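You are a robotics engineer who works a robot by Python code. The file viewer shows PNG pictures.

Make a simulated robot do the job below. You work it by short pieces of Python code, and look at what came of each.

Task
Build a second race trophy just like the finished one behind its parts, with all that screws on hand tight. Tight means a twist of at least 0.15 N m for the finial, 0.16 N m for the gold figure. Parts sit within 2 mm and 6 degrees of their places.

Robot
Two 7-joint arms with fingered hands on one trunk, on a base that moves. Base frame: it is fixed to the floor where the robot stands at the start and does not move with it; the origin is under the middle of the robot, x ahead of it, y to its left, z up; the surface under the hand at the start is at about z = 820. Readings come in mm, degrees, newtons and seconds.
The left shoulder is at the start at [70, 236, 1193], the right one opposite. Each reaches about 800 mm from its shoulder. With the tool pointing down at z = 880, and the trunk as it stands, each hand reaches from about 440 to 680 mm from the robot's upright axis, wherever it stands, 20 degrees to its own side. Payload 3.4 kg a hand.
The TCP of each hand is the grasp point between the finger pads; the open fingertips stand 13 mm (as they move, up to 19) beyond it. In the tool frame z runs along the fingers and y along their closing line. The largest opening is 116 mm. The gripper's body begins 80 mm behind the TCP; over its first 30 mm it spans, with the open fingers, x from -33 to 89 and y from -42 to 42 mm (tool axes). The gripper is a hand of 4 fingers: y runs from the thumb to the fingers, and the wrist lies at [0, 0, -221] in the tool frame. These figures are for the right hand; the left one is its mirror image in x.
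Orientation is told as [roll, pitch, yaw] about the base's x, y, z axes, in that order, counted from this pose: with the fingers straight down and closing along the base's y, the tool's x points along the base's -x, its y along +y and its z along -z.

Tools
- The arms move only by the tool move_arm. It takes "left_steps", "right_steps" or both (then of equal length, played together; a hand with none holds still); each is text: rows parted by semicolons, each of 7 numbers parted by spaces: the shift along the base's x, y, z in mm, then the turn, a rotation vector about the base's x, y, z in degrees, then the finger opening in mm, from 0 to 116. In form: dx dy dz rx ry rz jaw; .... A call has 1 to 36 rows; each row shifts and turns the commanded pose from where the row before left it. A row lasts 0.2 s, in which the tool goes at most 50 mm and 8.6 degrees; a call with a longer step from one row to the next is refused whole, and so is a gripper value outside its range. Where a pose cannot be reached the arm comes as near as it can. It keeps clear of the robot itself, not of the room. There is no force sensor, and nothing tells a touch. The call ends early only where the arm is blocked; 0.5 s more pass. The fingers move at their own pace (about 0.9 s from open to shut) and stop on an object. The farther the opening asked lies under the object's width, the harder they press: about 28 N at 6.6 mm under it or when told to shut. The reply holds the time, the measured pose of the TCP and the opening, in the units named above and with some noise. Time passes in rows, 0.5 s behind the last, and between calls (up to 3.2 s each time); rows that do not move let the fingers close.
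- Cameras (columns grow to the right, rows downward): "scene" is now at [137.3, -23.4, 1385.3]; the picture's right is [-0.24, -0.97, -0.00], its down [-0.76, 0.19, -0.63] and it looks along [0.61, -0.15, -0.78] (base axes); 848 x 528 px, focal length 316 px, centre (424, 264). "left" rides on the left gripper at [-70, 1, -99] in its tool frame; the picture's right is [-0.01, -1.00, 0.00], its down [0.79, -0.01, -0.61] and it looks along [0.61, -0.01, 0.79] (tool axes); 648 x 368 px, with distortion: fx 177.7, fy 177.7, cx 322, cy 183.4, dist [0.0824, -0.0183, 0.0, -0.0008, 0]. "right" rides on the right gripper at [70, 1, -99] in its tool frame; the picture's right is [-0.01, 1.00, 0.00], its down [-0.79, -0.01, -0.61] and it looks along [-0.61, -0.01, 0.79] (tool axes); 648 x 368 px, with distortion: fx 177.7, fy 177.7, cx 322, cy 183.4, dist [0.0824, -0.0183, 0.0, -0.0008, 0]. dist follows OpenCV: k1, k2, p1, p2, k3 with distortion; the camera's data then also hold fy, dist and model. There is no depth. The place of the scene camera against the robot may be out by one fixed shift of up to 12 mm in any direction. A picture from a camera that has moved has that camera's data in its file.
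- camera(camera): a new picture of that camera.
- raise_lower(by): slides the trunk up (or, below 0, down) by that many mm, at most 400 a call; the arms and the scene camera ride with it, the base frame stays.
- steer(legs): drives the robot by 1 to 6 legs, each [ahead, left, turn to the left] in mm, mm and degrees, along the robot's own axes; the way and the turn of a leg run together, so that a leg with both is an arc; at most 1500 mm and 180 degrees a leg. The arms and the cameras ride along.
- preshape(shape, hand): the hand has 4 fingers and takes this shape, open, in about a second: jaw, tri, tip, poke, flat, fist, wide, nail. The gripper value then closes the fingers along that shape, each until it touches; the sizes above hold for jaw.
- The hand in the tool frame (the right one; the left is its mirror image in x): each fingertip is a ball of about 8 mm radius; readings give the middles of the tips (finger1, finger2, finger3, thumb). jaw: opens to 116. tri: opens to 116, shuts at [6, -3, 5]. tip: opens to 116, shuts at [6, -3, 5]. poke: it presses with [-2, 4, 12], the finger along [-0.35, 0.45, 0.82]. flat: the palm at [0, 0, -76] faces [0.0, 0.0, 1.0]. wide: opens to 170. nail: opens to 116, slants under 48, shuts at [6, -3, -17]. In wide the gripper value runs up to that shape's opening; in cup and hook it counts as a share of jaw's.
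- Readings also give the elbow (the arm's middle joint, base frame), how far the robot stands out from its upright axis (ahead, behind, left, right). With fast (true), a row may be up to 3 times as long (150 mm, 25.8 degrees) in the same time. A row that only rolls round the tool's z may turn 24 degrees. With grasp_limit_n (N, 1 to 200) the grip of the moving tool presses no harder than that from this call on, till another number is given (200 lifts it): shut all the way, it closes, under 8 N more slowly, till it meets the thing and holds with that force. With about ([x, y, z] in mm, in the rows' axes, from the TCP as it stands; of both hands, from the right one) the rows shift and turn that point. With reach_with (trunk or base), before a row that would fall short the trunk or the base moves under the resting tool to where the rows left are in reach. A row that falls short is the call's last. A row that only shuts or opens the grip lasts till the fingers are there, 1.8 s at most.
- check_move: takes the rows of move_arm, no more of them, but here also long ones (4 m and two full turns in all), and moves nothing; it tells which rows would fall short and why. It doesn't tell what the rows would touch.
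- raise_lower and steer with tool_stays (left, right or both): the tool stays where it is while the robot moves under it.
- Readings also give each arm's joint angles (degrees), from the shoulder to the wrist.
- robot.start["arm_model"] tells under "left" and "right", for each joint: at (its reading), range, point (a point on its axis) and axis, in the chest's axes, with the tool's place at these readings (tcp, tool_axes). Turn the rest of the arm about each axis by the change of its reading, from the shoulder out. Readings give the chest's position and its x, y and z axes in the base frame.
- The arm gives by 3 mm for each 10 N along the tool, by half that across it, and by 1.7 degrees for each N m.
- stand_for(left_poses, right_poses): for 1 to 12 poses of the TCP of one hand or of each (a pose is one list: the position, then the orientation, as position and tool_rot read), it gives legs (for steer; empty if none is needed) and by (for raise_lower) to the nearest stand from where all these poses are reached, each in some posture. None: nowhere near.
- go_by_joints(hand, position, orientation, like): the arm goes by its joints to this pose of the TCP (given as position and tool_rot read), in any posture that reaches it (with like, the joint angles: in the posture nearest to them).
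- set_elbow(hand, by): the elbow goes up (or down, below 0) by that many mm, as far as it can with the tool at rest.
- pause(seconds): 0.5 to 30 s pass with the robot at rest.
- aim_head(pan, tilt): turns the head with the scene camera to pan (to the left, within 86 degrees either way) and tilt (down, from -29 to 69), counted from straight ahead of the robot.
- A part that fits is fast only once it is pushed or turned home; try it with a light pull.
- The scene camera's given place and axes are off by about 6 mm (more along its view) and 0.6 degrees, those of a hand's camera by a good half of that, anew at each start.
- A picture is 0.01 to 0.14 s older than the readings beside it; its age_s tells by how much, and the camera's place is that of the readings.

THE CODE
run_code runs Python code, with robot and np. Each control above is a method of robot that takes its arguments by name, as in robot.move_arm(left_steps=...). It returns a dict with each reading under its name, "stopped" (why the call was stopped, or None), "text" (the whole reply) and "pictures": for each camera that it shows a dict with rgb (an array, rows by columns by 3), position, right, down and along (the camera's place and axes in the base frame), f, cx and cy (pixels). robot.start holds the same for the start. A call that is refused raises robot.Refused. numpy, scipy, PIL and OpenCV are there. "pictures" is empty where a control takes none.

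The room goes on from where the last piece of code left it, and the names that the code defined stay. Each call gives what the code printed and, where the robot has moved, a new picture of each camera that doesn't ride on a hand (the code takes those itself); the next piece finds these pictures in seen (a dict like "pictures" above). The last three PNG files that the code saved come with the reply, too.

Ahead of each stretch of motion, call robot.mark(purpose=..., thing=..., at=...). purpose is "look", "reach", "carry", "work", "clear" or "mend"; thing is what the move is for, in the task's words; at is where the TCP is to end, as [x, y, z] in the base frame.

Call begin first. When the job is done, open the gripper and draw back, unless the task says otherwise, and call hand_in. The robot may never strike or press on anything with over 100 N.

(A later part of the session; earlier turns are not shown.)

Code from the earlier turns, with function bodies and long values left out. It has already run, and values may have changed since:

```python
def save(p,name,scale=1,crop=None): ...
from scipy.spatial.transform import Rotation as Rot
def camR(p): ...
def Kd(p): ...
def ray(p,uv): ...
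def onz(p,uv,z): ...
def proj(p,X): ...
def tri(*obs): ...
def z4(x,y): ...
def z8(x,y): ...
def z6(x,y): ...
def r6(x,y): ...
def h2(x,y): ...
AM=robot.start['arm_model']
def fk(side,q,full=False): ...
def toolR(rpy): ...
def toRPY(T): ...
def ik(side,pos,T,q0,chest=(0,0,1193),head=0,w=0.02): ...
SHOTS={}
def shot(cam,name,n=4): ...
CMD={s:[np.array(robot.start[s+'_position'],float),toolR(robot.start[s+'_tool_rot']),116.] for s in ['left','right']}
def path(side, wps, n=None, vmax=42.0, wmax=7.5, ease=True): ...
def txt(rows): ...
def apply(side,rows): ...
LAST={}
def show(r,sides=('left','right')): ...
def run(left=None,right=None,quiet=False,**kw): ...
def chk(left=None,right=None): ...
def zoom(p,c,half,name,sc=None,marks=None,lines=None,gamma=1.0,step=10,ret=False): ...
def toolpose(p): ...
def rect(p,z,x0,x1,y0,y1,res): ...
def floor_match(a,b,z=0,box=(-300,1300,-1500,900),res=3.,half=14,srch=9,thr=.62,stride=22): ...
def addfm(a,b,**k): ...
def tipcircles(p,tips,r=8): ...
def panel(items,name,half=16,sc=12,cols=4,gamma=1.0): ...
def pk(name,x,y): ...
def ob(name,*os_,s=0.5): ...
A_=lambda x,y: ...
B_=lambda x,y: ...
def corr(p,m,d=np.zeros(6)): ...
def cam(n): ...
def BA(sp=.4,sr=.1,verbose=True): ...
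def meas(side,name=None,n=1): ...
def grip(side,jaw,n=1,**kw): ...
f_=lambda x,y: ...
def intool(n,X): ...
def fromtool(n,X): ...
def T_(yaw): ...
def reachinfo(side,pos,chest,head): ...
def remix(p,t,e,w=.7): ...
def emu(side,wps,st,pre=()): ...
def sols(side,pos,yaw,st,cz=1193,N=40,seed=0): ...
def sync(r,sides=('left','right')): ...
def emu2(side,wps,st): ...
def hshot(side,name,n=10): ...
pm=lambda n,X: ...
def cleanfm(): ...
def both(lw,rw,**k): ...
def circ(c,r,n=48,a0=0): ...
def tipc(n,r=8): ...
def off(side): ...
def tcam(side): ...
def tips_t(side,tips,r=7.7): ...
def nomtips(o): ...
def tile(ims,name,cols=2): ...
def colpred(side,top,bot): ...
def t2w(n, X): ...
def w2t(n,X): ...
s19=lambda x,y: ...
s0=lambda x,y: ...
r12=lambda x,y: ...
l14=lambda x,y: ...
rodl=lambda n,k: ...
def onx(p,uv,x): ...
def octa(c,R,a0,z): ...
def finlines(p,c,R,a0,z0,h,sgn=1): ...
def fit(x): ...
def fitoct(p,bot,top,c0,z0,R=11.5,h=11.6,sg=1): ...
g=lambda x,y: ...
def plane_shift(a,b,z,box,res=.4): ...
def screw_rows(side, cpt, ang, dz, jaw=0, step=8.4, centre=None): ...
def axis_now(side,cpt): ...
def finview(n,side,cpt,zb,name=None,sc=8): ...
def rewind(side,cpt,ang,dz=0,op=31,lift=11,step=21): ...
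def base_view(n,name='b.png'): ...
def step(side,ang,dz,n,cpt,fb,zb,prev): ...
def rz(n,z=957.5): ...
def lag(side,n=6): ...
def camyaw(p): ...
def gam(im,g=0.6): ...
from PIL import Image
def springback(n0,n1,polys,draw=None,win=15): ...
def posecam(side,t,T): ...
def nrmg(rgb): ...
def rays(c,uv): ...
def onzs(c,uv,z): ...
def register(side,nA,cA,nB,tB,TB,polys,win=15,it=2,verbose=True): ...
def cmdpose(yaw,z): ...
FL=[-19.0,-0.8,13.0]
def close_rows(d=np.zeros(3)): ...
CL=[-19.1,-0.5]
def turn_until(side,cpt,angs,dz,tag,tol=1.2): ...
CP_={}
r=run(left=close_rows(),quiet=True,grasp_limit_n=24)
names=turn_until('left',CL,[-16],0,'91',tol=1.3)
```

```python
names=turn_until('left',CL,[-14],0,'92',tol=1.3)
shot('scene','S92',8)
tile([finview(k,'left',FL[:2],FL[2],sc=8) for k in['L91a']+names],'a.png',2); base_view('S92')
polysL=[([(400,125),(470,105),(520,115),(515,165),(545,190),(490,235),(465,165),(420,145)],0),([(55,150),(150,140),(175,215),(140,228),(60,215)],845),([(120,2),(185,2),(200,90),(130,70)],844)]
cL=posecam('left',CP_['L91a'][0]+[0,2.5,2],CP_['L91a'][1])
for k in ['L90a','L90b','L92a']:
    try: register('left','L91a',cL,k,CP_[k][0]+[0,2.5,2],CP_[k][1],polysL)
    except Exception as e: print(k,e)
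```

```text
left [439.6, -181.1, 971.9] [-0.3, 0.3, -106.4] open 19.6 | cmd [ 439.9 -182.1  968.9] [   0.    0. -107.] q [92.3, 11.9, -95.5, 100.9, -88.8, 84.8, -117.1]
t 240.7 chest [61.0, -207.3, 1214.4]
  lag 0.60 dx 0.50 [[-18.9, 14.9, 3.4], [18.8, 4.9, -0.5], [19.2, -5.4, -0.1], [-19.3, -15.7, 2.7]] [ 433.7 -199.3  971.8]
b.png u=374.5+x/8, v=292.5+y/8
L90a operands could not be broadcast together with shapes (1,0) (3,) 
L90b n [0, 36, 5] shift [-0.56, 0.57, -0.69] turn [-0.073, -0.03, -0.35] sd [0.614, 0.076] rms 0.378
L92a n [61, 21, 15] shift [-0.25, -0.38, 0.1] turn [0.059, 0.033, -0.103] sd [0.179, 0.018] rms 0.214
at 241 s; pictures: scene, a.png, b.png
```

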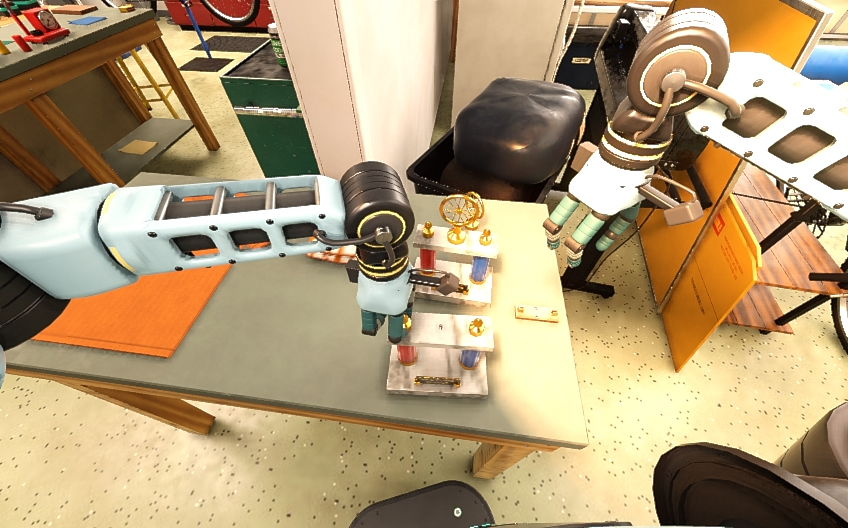

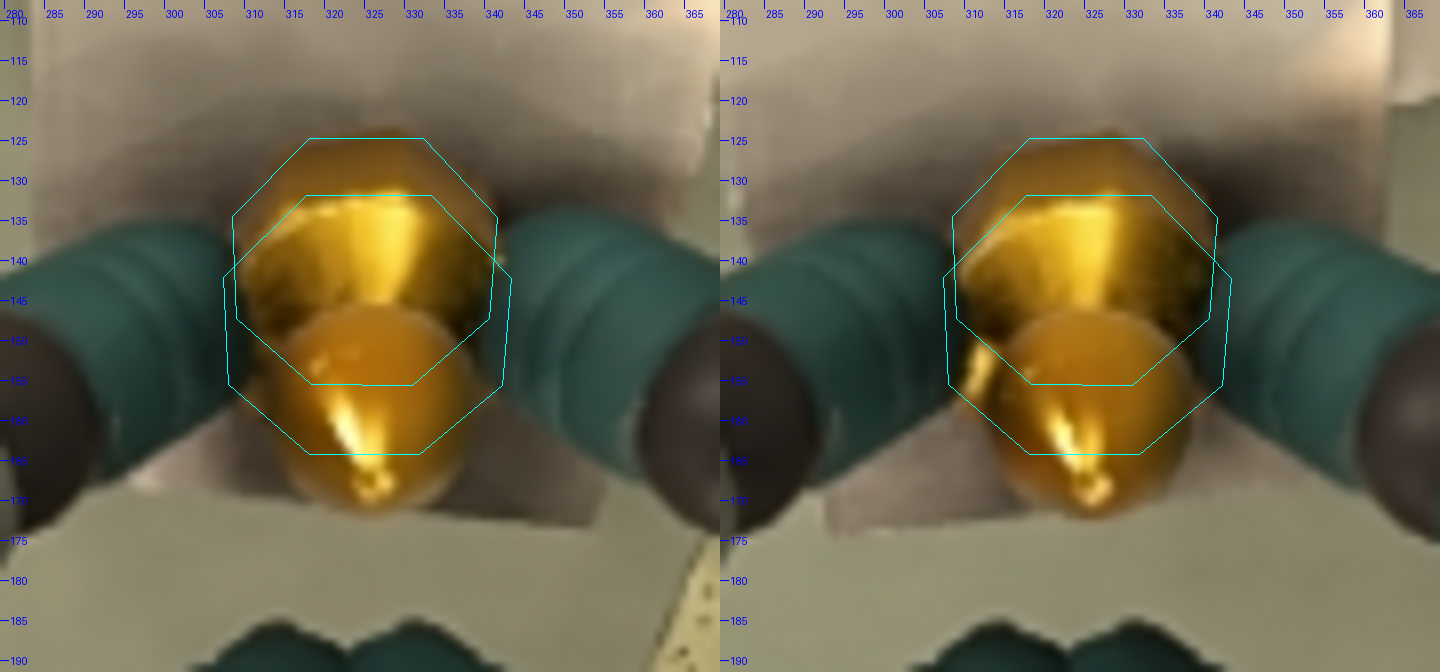

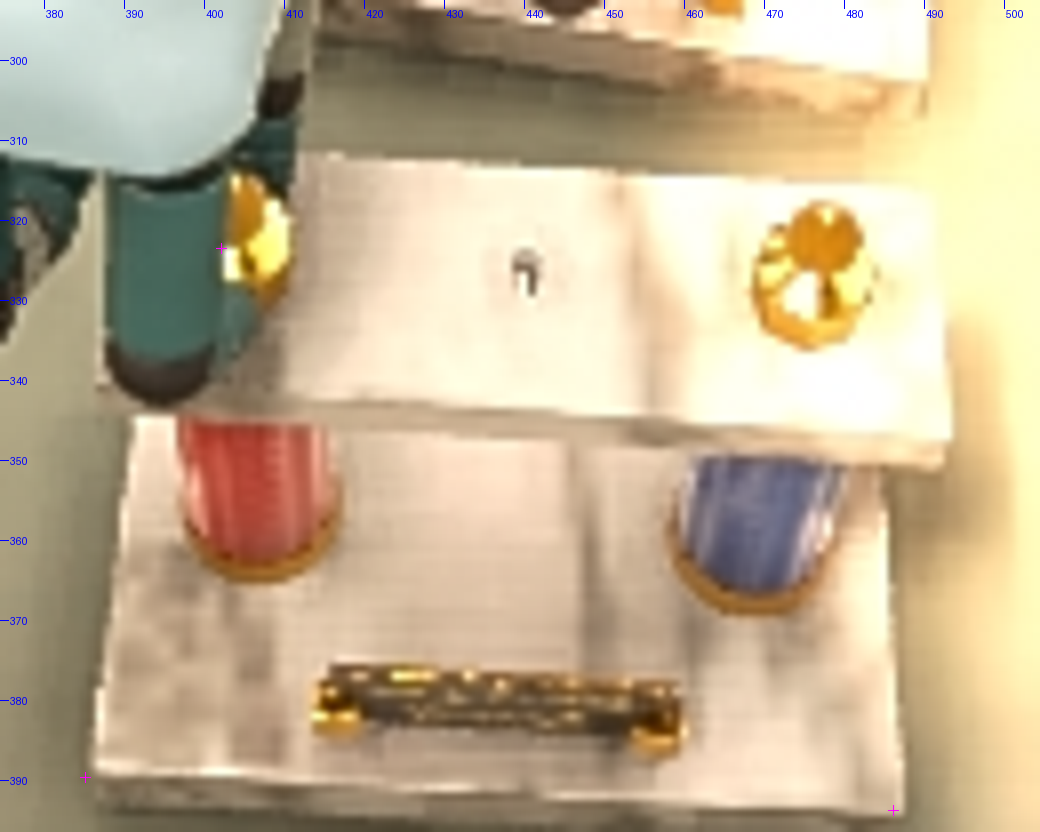

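```python
names=turn_until('left',CL,[-12],0,'93',tol=1.3)
shot('scene','S93',8)
tile([finview(k,'left',FL[:2],FL[2],sc=8) for k in['L92a']+names],'a.png',2); base_view('S93')
for k in ['L93a']:
    try: register('left','L91a',cL,k,CP_[k][0]+[0,2.5,2],CP_[k][1],polysL)
    except Exception as e: print(k,e)
Image.fromarray(SHOTS['L93a']['rgb']).resize((648*2,368*2),Image.BICUBIC).save('c.png')
```

```text
left [444.3, -180.9, 972.4] [-0.3, 0.2, -118.2] open 19.6 | cmd [ 443.6 -183.8  968.9] [   0.    0. -119.] q [92.2, 11.3, -95.3, 99.5, -88.8, 85.1, -129.6]
t 241.8 chest [61.0, -207.2, 1214.4]
  lag 0.80 dx -1.50 [[-18.9, 14.9, 3.4], [18.8, 4.9, -0.5], [19.2, -5.4, -0.1], [-17.8, -15.3, 3.6]] [ 434.8 -197.5  972.3]
b.png u=374.5+x/8, v=292.5+y/8
L93a n [31, 0, 12] shift [3.26, -0.33, -2.99] turn [0.167, 0.164, 0.138] sd [2.089, 0.061] rms 0.317
at 242 s; pictures: scene, a.png, b.png, c.png
```

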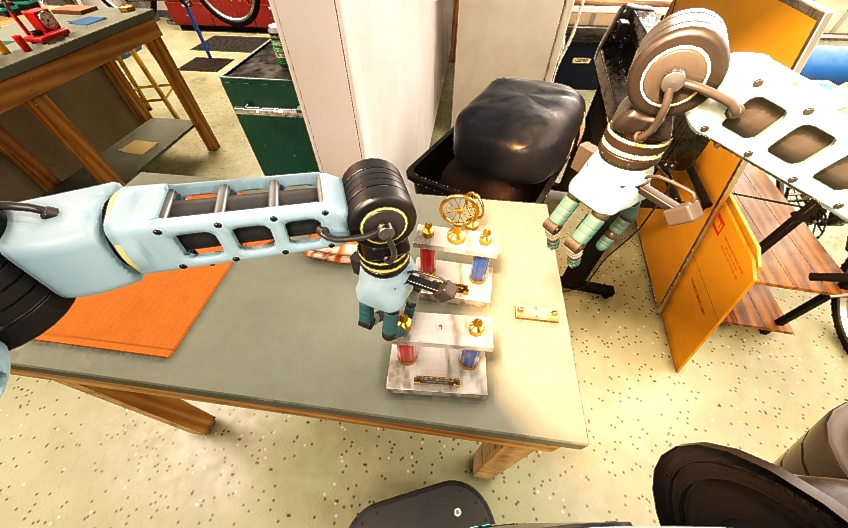

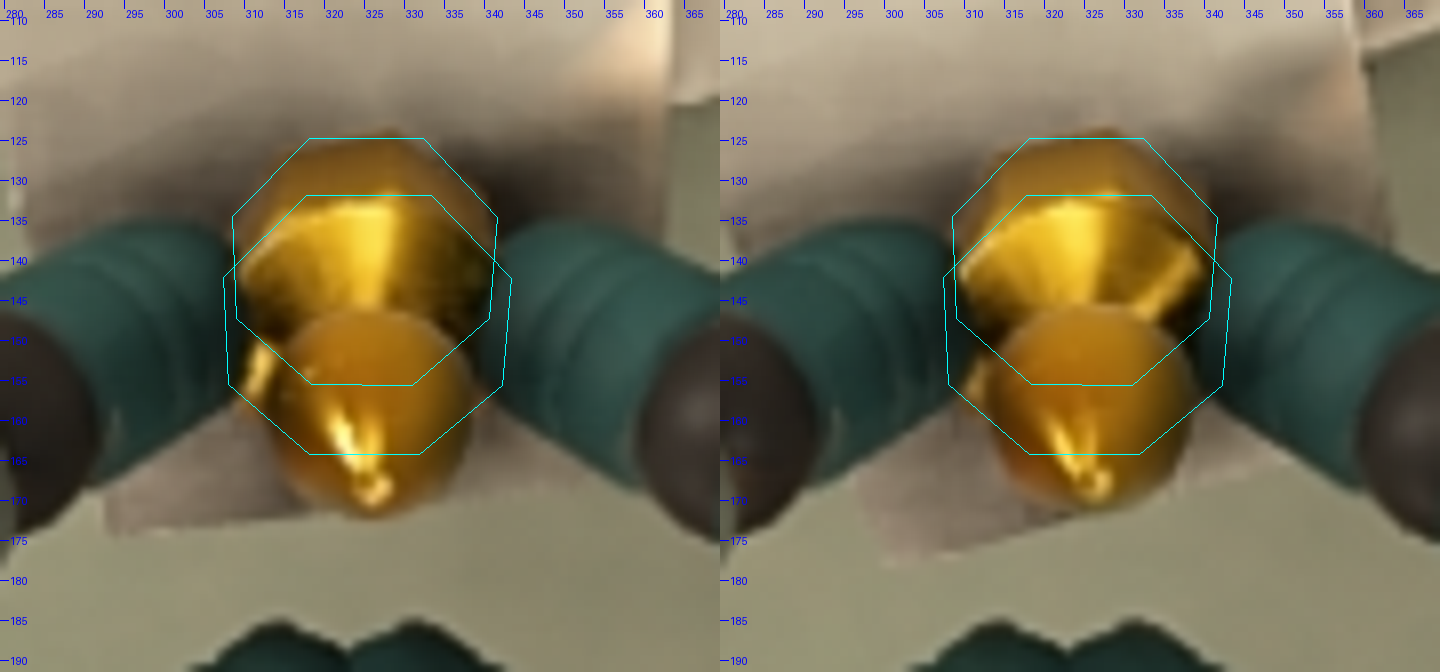

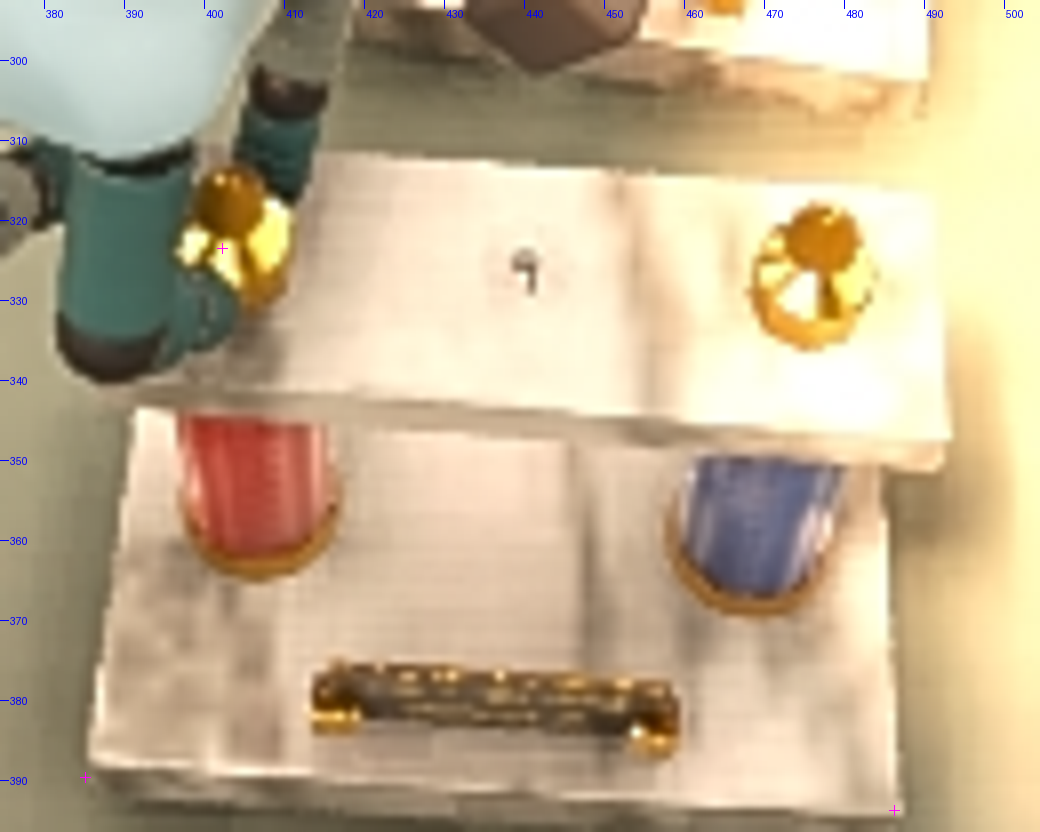

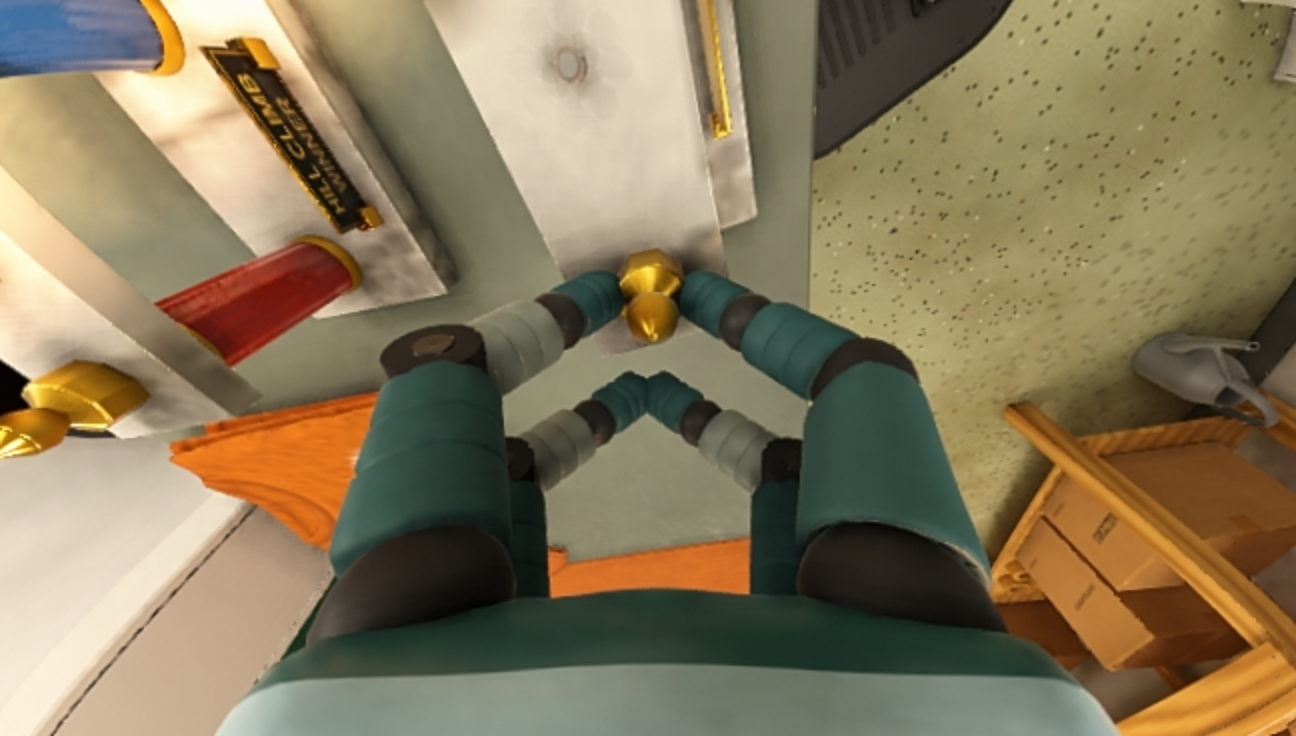

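```python
robot.mark(purpose='clear',thing='finial',at=[440,-20,1070])
hshot('left','L94',14)
r=grip('left',33)
hshot('left','L95',14); shot('scene','S95',8)
pol=[([(420,90),(510,15),(625,10),(630,130),(560,165),(500,200),(465,165),(415,145)],0),([(95,15),(140,15),(200,115),(170,125)],860),([(165,135),(225,120),(232,150),(160,165)],840),([(5,175),(80,175),(80,215),(5,235)],975)]
springback('L94','L95',pol)
base_view('S95')
```

```text
left [441.5, -181.5, 974.5] [-0.3, 0.0, -118.7] open 32.7 | cmd [ 443.6 -183.8  968.9] [   0.    0. -119.] q [92.2, 11.5, -95.1, 99.7, -88.6, 85.1, -130.1]
t 243.6 chest [60.3, -206.9, 1214.4]
n [77 41 17 10] shift [-1.06, 0.31, 1.75] turn [-0.189, 0.105, -0.475] sd [0.043, 0.036, 0.033, 0.008, 0.005, 0.007] rms 0.099
b.png u=374.5+x/8, v=292.5+y/8
at 244 s; pictures: scene, b.png
```

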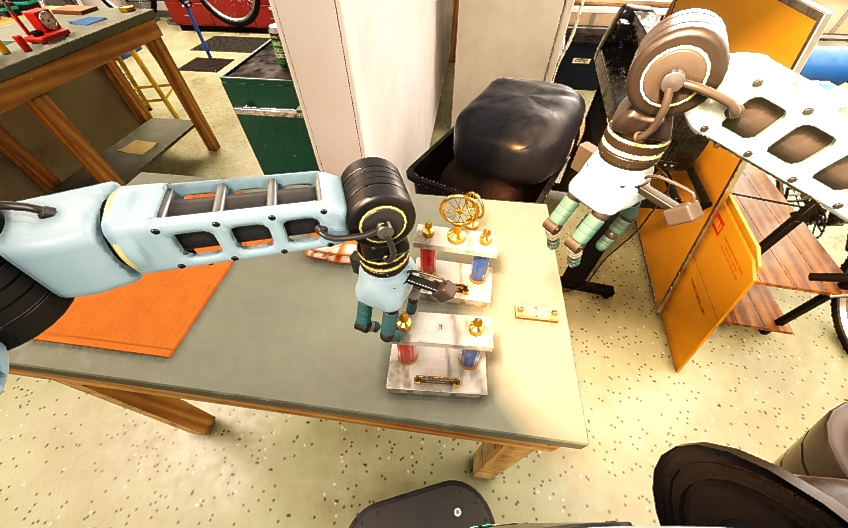

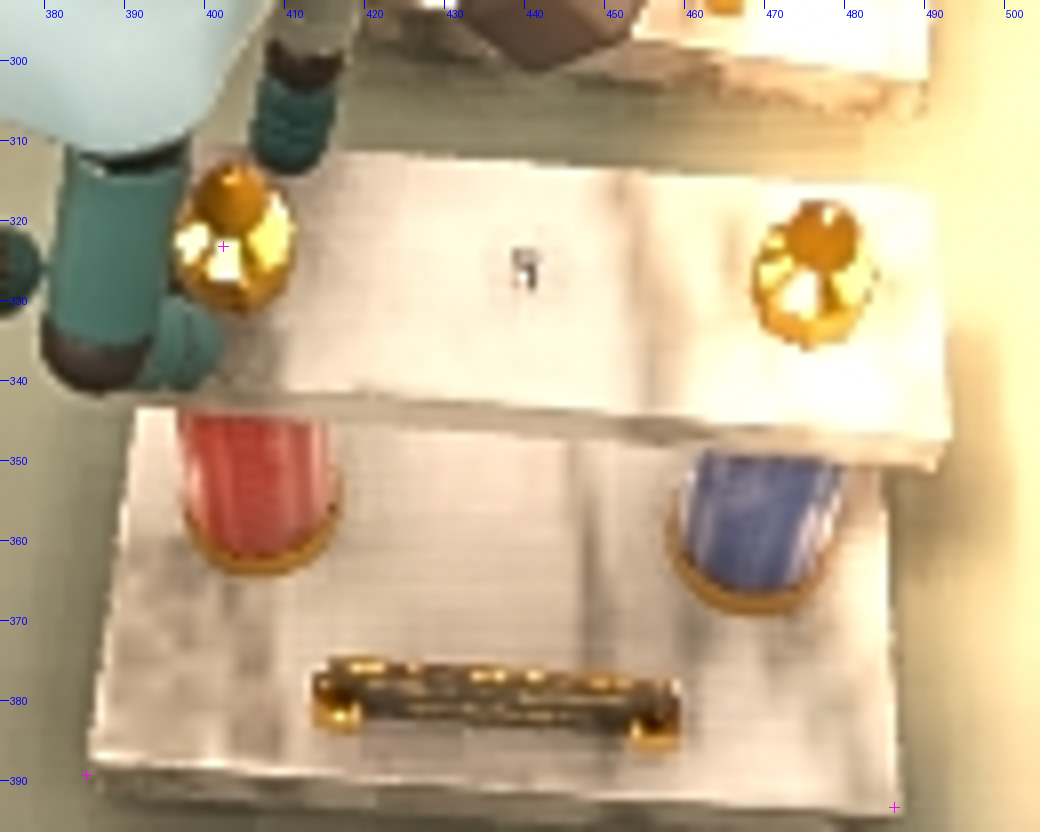

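```python
zoom('L95',(325,146),(40,36),'a.png',sc=14,step=5,gamma=0.7,lines=[proj(tcam('left'),octa([-19.5,-0.5],11.5,22.5-13,z)) for z in(15,15-11.6)])
# height of the hand above the plate from the stud and plate edges
tc=tcam('left')
zoom('L95',(290,40),(30,25),'b.png',sc=14,step=5)
```

```text
a.png u=284.5+x/14, v=109.5+y/14
b.png u=259.5+x/14, v=14.5+y/14
at 244 s; pictures: a.png, b.png
```

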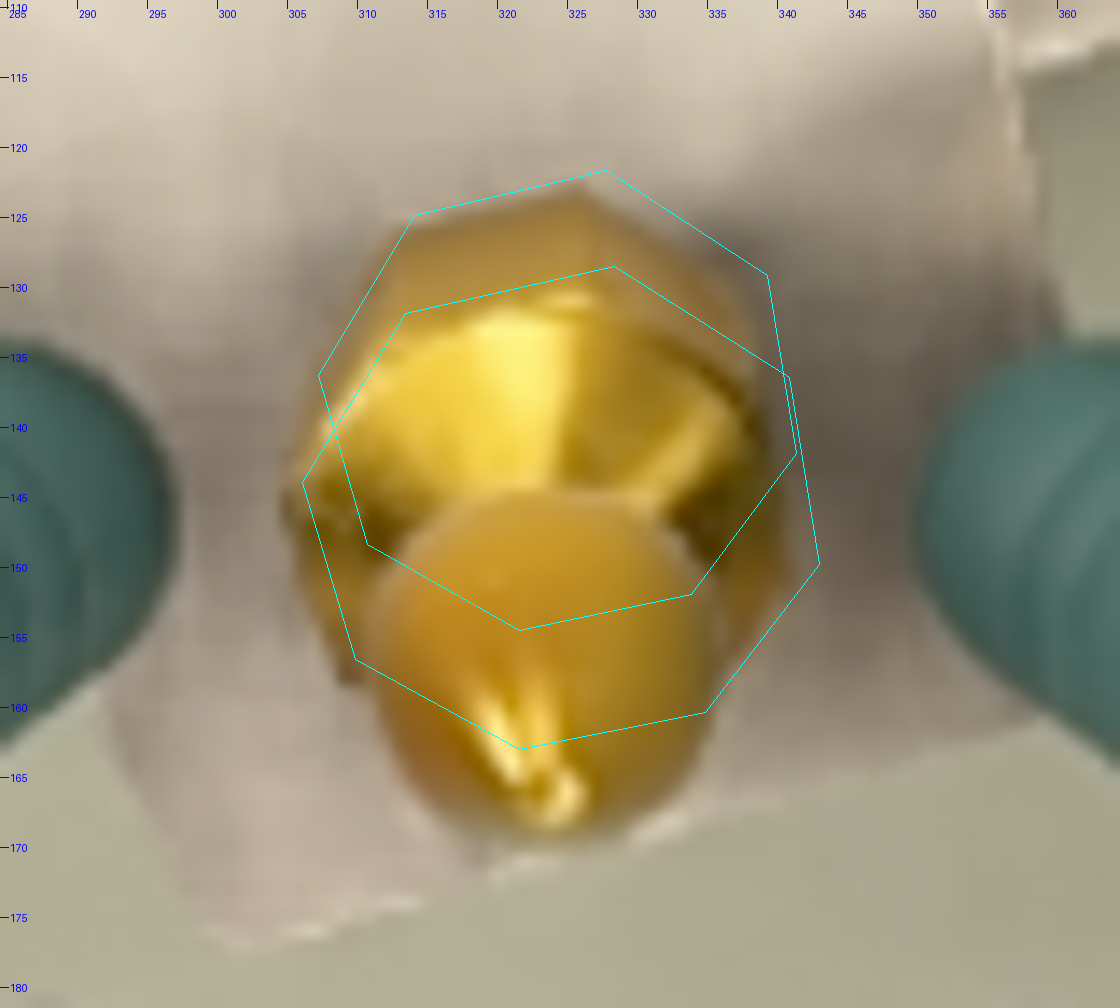

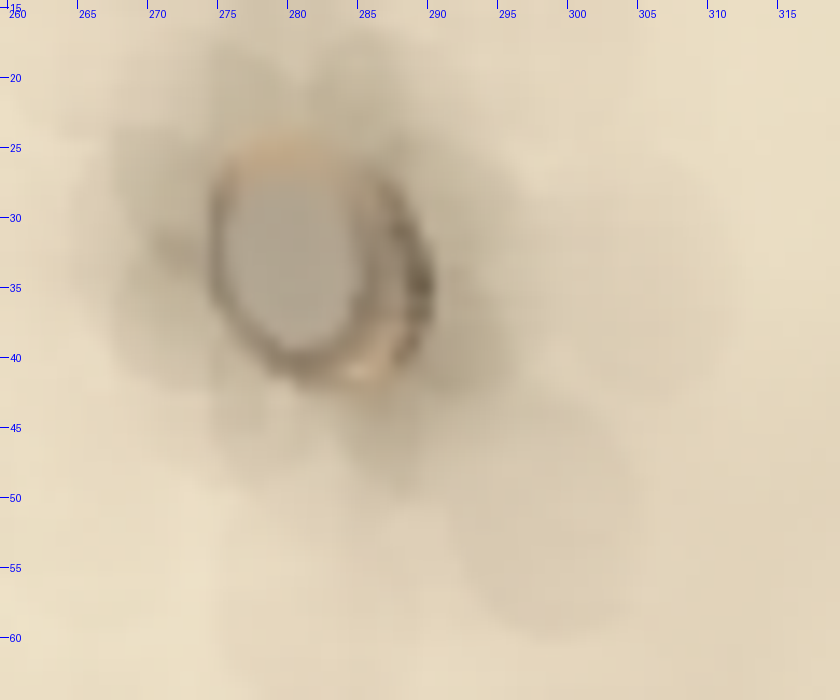

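```python
robot.mark(purpose='work',thing='finial',at=[444,-184,967])
rows=screw_rows('left',[-18.8,0.5],20,-1.5,jaw=30,step=7); rows[-1,:3]+=T_(-99)@np.array([0.3,0.9,0])
CL=[-19.1,-0.4]
r=run(left=rows); hshot('left','L96',12); CP_['L96']=[CMD['left'][0].copy(),CMD['left'][1].copy()]
r=run(left=np.array([[0,0,0,0,0,0,25],[0,0,0,0,0,0,19],[0,0,0,0,0,0,0]],float),grasp_limit_n=27); print(r['left_fingertips'])
hshot('left','L97',12)
r=run(left=screw_rows('left',CL,-20,-1.5,step=5)); print(r['left_fingertips'])
hshot('left','L98',12); CP_['L98']=[CMD['left'][0].copy(),CMD['left'][1].copy()]; shot('scene','S98',8)
tile([finview(k,'left',FL[:2],FL[2],sc=6) for k in['L96','L97','L98']],'a.png',3); base_view('S98')
springback('L95','L98',pol)
```

```text
left [439.6, -180.0, 971.2] [-0.2, 0.0, -98.8] open 29.7 | cmd [ 438.3 -181.7  967.4] [  0.   0. -99.] q [92.1, 12.2, -95.4, 101.2, -89.0, 84.7, -109.3]
t 244.7 chest [59.7, -207.0, 1214.4]
left [438.2, -179.5, 970.4] [-0.2, 0.2, -98.9] open 20.2 | cmd [ 438.3 -181.7  967.4] [  0.   0. -99.] q [92.0, 12.1, -95.6, 101.3, -89.1, 84.7, -109.3]
t 246.0 chest [59.9, -207.0, 1214.3]
[[-18.7, 14.6, 3.2], [18.8, 4.9, -1.8], [19.0, -5.4, -0.1], [-19.4, -15.6, 3.0]]
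left [444.4, -180.8, 970.6] [-0.3, -0.1, -118.3] open 17.0 | cmd [ 444.5 -184.   965.9] [   0.    0. -119.] q [91.6, 11.5, -95.3, 99.4, -89.1, 84.9, -129.8]
t 247.3 chest [59.8, -206.8, 1214.4]
[[-19.0, 11.5, 3.2], [18.6, 3.6, -1.5], [18.9, -3.4, 0.4], [-20.0, -12.4, 1.9]]
b.png u=374.5+x/8, v=292.5+y/8
n [76 39 16  9] shift [0.66, 0.26, -3.87] turn [-0.096, -0.013, 0.556] sd [0.067, 0.054, 0.052, 0.012, 0.008, 0.01] rms 0.142
at 247 s; pictures: scene, a.png, b.png
```

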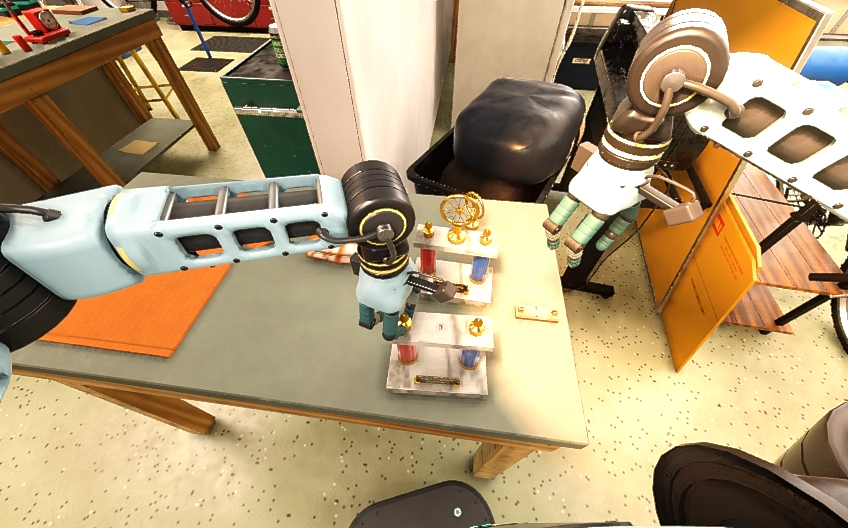

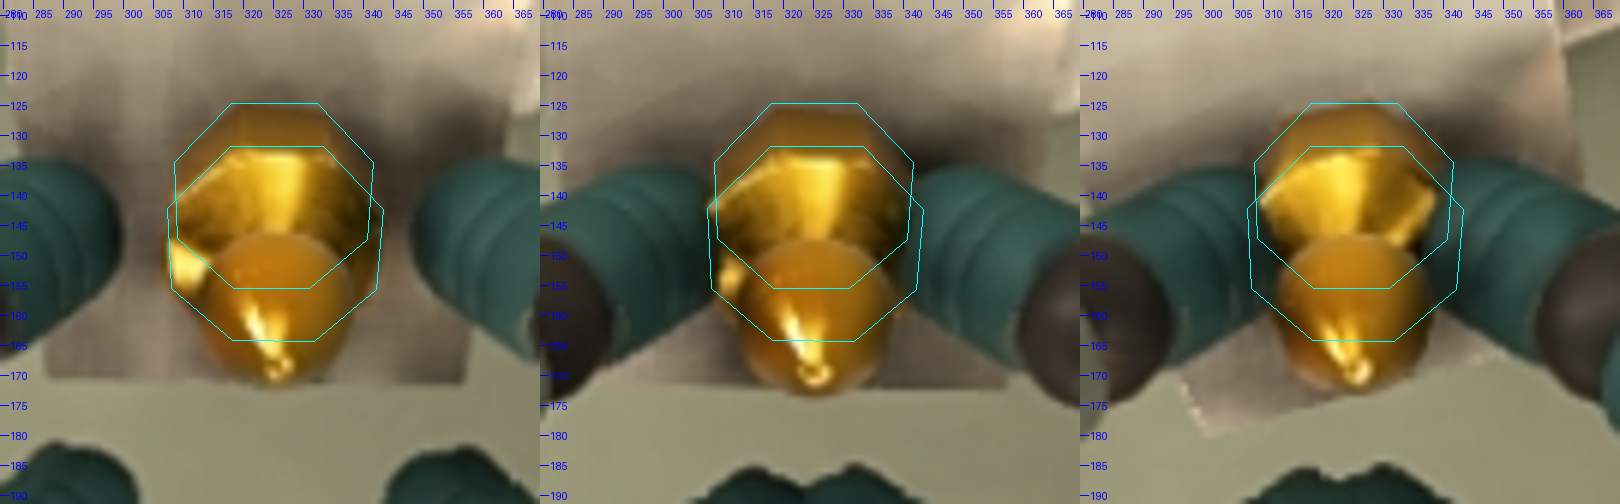

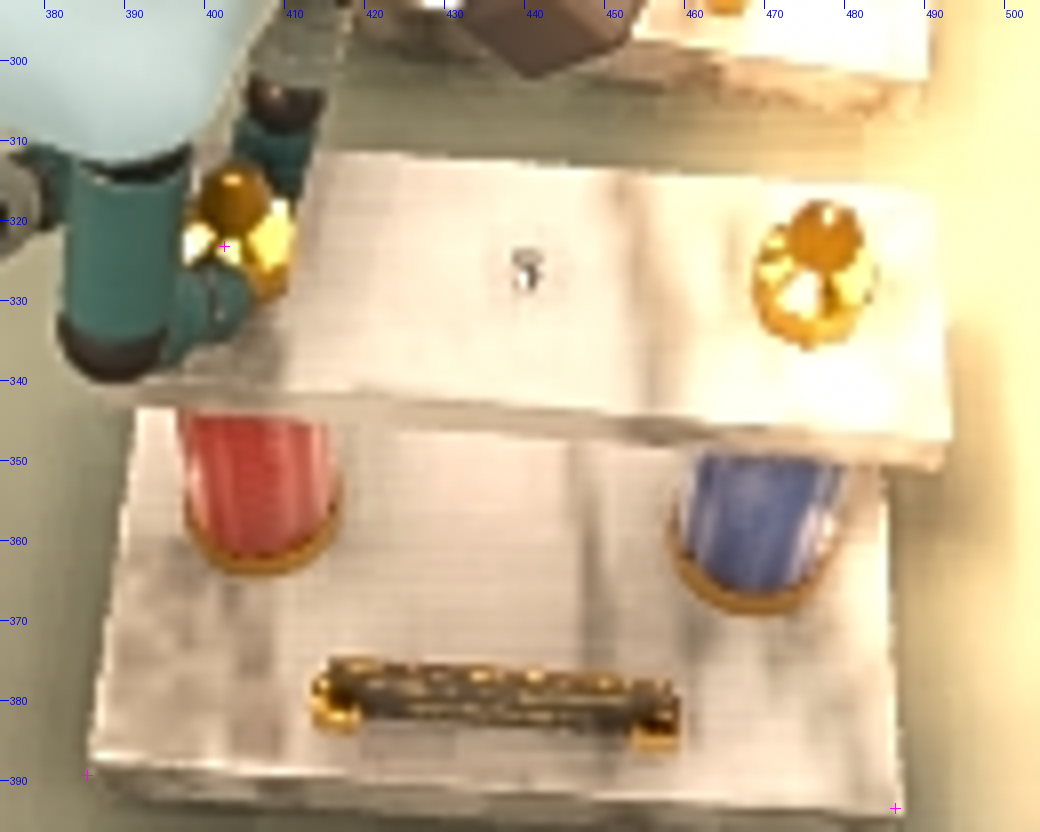

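```python
robot.mark(purpose='clear',thing='finial',at=[410,-20,1075])
pl=CMD['left'][0]
rows=np.vstack([[[0,0,0,0,0,0,34]],path('left',[(pl+[0,0,1],None,34),(pl+[0,0,50],None,38),([430,-100,1060],[0,0,-105],45),([410,-20,1075],[0,0,-90],50)],vmax=38)])
rows[:,6]=np.maximum(rows[:,6],34)
r=run(left=rows)
shot('scene','S99',10); hshot('right','R99',10)
base_view('S99')
zoom('S99',(465,220),(45,36),'a.png',sc=12,step=5)
zoom('R99',(297,228),(30,30),'c.png',sc=16,step=5)
print(robot.stand_for(right_poses=[[780,-386,918,0,0,25],[780,-386,1000,0,0,25],[426,-253,1056,0,0,-9],[426,-253,1056,0,0,170]])['text'])
```

```text
left [408.8, -18.2, 1079.8] [-0.2, 0.1, -89.9] open 49.9 | cmd [ 410.  -20. 1075.] [  0.   0. -90.] q [101.8, 46.1, -85.8, 121.1, -76.3, 96.5, -113.2]
t 250.4 chest [60.9, -206.1, 1214.5]
b.png u=374.5+x/8, v=292.5+y/8
a.png u=419.5+x/12, v=183.5+y/12
c.png u=266.5+x/16, v=197.5+y/16
legs: [[300.0, 225.0, 0.0]]
by: -200.0
at 250 s; pictures: scene, b.png, a.png, c.png
```

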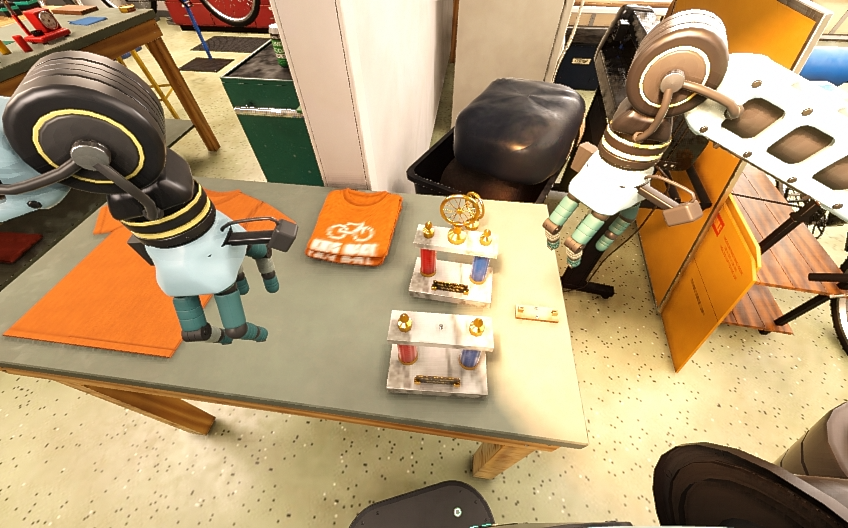

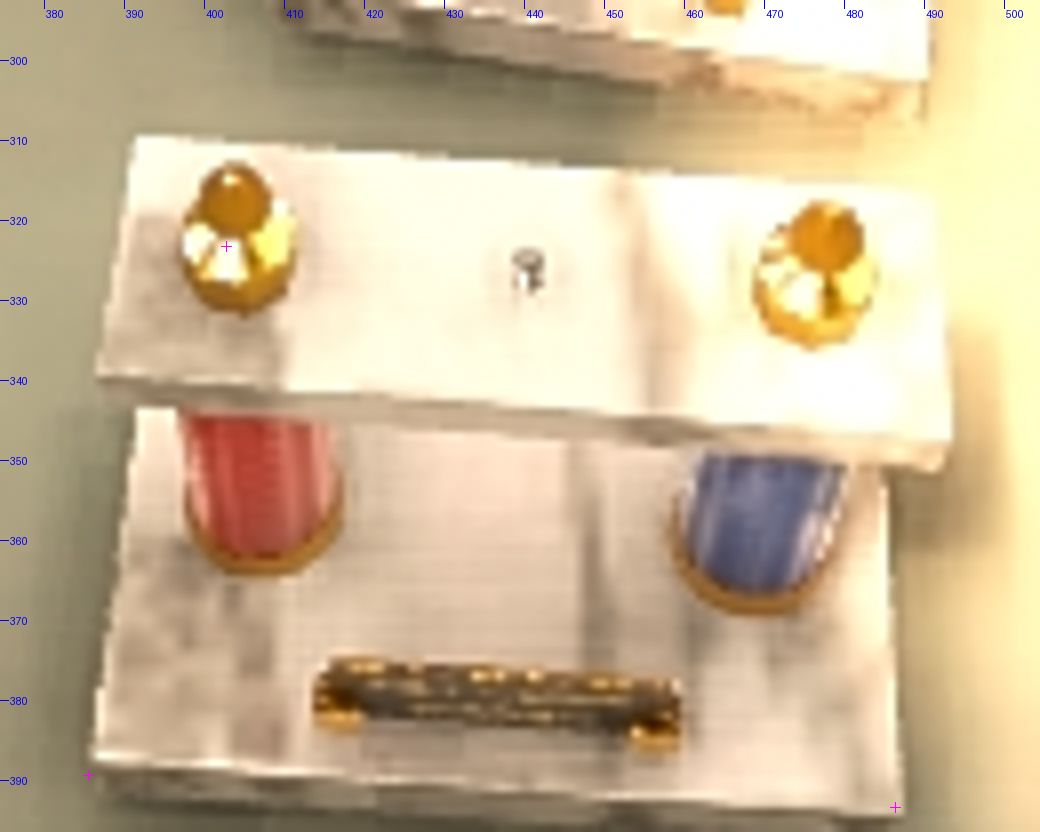

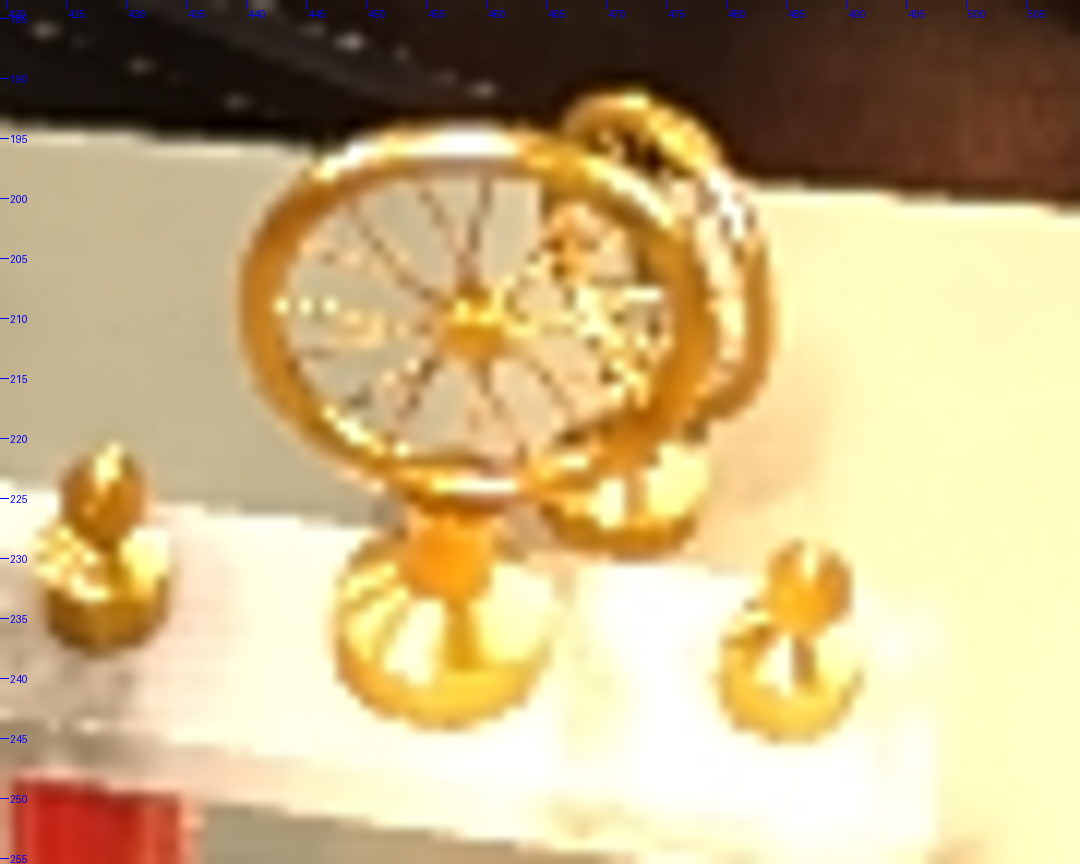

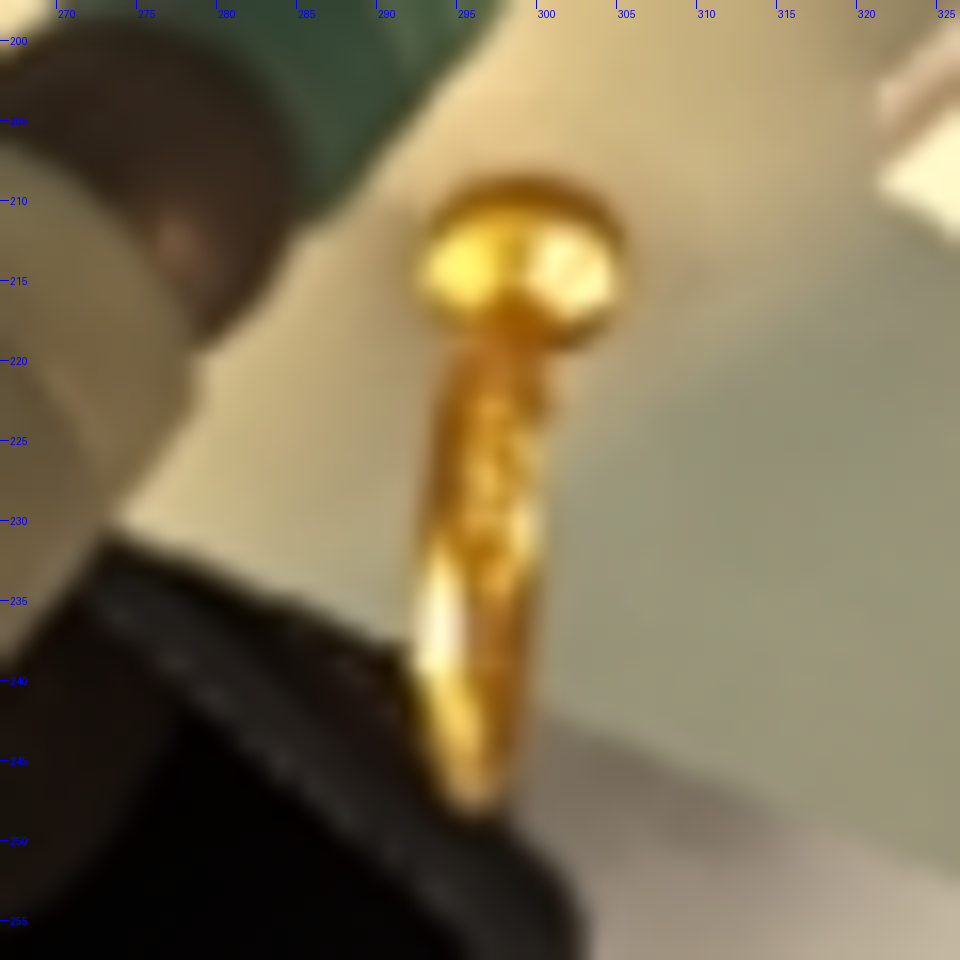

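```python
for ps in ([[780,-386,918,0,0,25]],[[780,-386,1000,0,0,25]],[[426,-253,1056,0,0,-9]],[[426,-253,1056,0,0,170]],[[426,-253,1056,0,0,80]],[[780,-386,918,0,0,25],[426,-253,1056,0,0,170]]):
    print(ps,robot.stand_for(right_poses=ps)['text'].replace('\n',' '))
print({k:v for k,v in LAST.items() if k in('robot x, y, heading','stands out','chest position','right_joint angles','right_elbow')})
```

```text
[[780, -386, 918, 0, 0, 25]] legs: [[225.0, 75.0, 0.0]] by: 0.0
[[780, -386, 1000, 0, 0, 25]] legs: [[225.0, 75.0, 0.0]] by: 0.0
[[426, -253, 1056, 0, 0, -9]] legs: [] by: 0.0
[[426, -253, 1056, 0, 0, 170]] legs: [] by: 0.0
[[426, -253, 1056, 0, 0, 80]] legs: [] by: 0.0
[[780, -386, 918, 0, 0, 25], [426, -253, 1056, 0, 0, 170]] legs: [[300.0, 225.0, 0.0]] by: -200.0
{'right_joint angles': [72.3, 77.2, -54.7, 123.7, -83.2, 107.3, 120.5], 'right_elbow': [290.5, -668.6, 1205.6], 'robot x, y, heading': [58.8, -206.5, 9.4], 'stands out': [446.0, 263.0, 475.0, 568.0], 'chest position': [60.9, -206.1, 1214.5]}
at 250 s; pictures: scene
```

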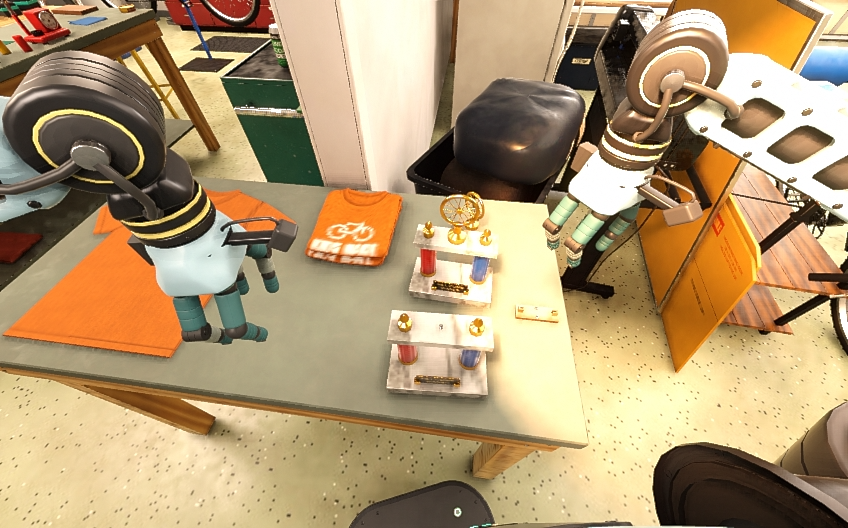

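```python
def emu2(side,wps,st):
    cur=LAST['robot x, y, heading']; dh=cur[2]-st[2]
    Rz=Rot.from_euler('z',dh,degrees=True).as_matrix()
    rows=[];pp,T,_=CMD[side]; y0=toRPY(T)[2]
    for p,yaw in wps:
        q=Rz@(np.array(p,float)-[st[0],st[1],0])+[cur[0],cur[1],0]; yw=yaw+dh
        rows.append(np.r_[q-pp,0,0,yw-y0,40]); pp=q;y0=yw
    print(st,robot.check_move(**{side+'_steps':txt(rows)})['text'].split('fingertips')[0])
wp=[((720,-410,1040),25),((780,-386,980),25),((780,-386,917),25),((775,-390,1000),45),((700,-425,1100),100),((600,-420,1105),170),((500,-330,1105),260),((440,-256,1075),350),((426,-253,1056),350),((426,-253,1056),190),((426,-253,1056),35)]
for st in [(120,-180,10),(130,-170,10),(135,-175,5),(110,-185,9.4),(100,-190,9.4)]:
    emu2('right',wp,st)
    ch=(st[0]+2,st[1],1214)
    q,e=ik('right',(780,-386,917),T_(25),np.array(LAST['right_joint angles']),ch,st[2]); print('  pick',np.round(q),round(e,1))
    q,e=ik('right',(426,-253,1056),T_(170),np.array([73,77,-55,124,-83,107,0.]),ch,st[2]); print('  stud',np.round(q),round(e,1))
print(AM['right']['range'])
```

```text
(120, -180, 10) every row is in reach
right 
  pick [  75.   31.  -73.   44. -105.   87.   87.] 0.0
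  stud [ 78.  46. -64. 140. -82. 107.  23.] 0.0
(130, -170, 10) every row is in reach
right 
  pick [  74.   35.  -72.   51. -105.   88.   89.] 0.0
  stud [ 77.  49. -63. 143. -81. 107.  24.] 0.0
(135, -175, 5) every row is in reach
right 
  pick [  76.   24.  -74.   41. -106.   87.   86.] 0.0
  stud [ 79.  41. -66. 139. -83. 107.  22.] 0.0
(110, -185, 9.4) every row is in reach
right 
  pick [  77.   25.  -74.   34. -105.   86.   83.] 0.1
  stud [ 78.  44. -65. 137. -83. 108.  21.] 0.0
(100, -190, 9.4) every row is in reach
right 
  pick [  80.   17.  -75.   20. -105.   85.   77.] 0.2
  stud [ 78.  43. -65. 135. -84. 108.  20.] 0.0
[[-66.0, 170.0], [-23.0, 147.0], [-147.0, 147.0], [2.0, 144.0], [-164.0, 164.0], [-115.0, 115.0], [-172.0, 172.0]]
at 250 s; pictures: scene
```

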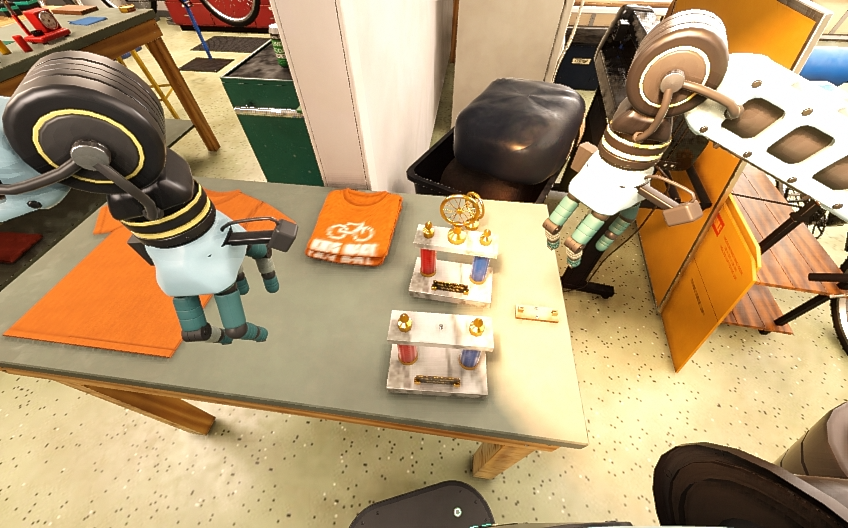

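```python
c=cam('S99')
print([onz(c,uv,819.7).round(0) for uv in [(240,403),(400,421),(588,444)]])
robot.mark(purpose='reach',thing='gold figure',at=[541,-421,1075])
old=np.array(LAST['robot x, y, heading']); offs={s:np.array(LAST[s+'_position'])-CMD[s][0] for s in('left','right')}
r=robot.steer(legs=[[65,18,0]])
LAST.update({k:v for k,v in r.items() if k!='pictures'}); sync(r); show(r); print(r['robot x, y, heading'],r['stopped'])
shot('scene','S100',10); hshot('right','R100',12)
Image.fromarray(SHOTS['R100']['rgb']).resize((648*2,368*2),Image.BICUBIC).save('c.png')
zoom('S100',(480,250),(60,50),'a.png',sc=9,step=5)
```

```text
[array([385.,  98., 820.]), array([ 332., -179.,  820.]), array([ 271., -479.,  820.])]
left [467.5, 10.2, 1079.8] [-0.1, 0.2, -89.9] open 49.9 | cmd [ 467.5   10.2 1079.8] [ -0.1   0.2 -89.9] q [101.8, 46.1, -85.8, 121.2, -76.3, 96.6, -113.2]
right [540.0, -421.1, 1076.7] [-0.1, 0.0, 25.3] open 39.4 | cmd [ 540.  -421.1 1076.7] [-0.1  0.  25.3] q [72.3, 77.3, -54.6, 123.8, -83.2, 107.2, 120.5]
t 252.2 chest [120.6, -178.9, 1214.9]
[120.7, -178.5, 9.5] None
a.png u=419.5+x/9, v=199.5+y/9
at 252 s; pictures: scene, c.png, a.png
```

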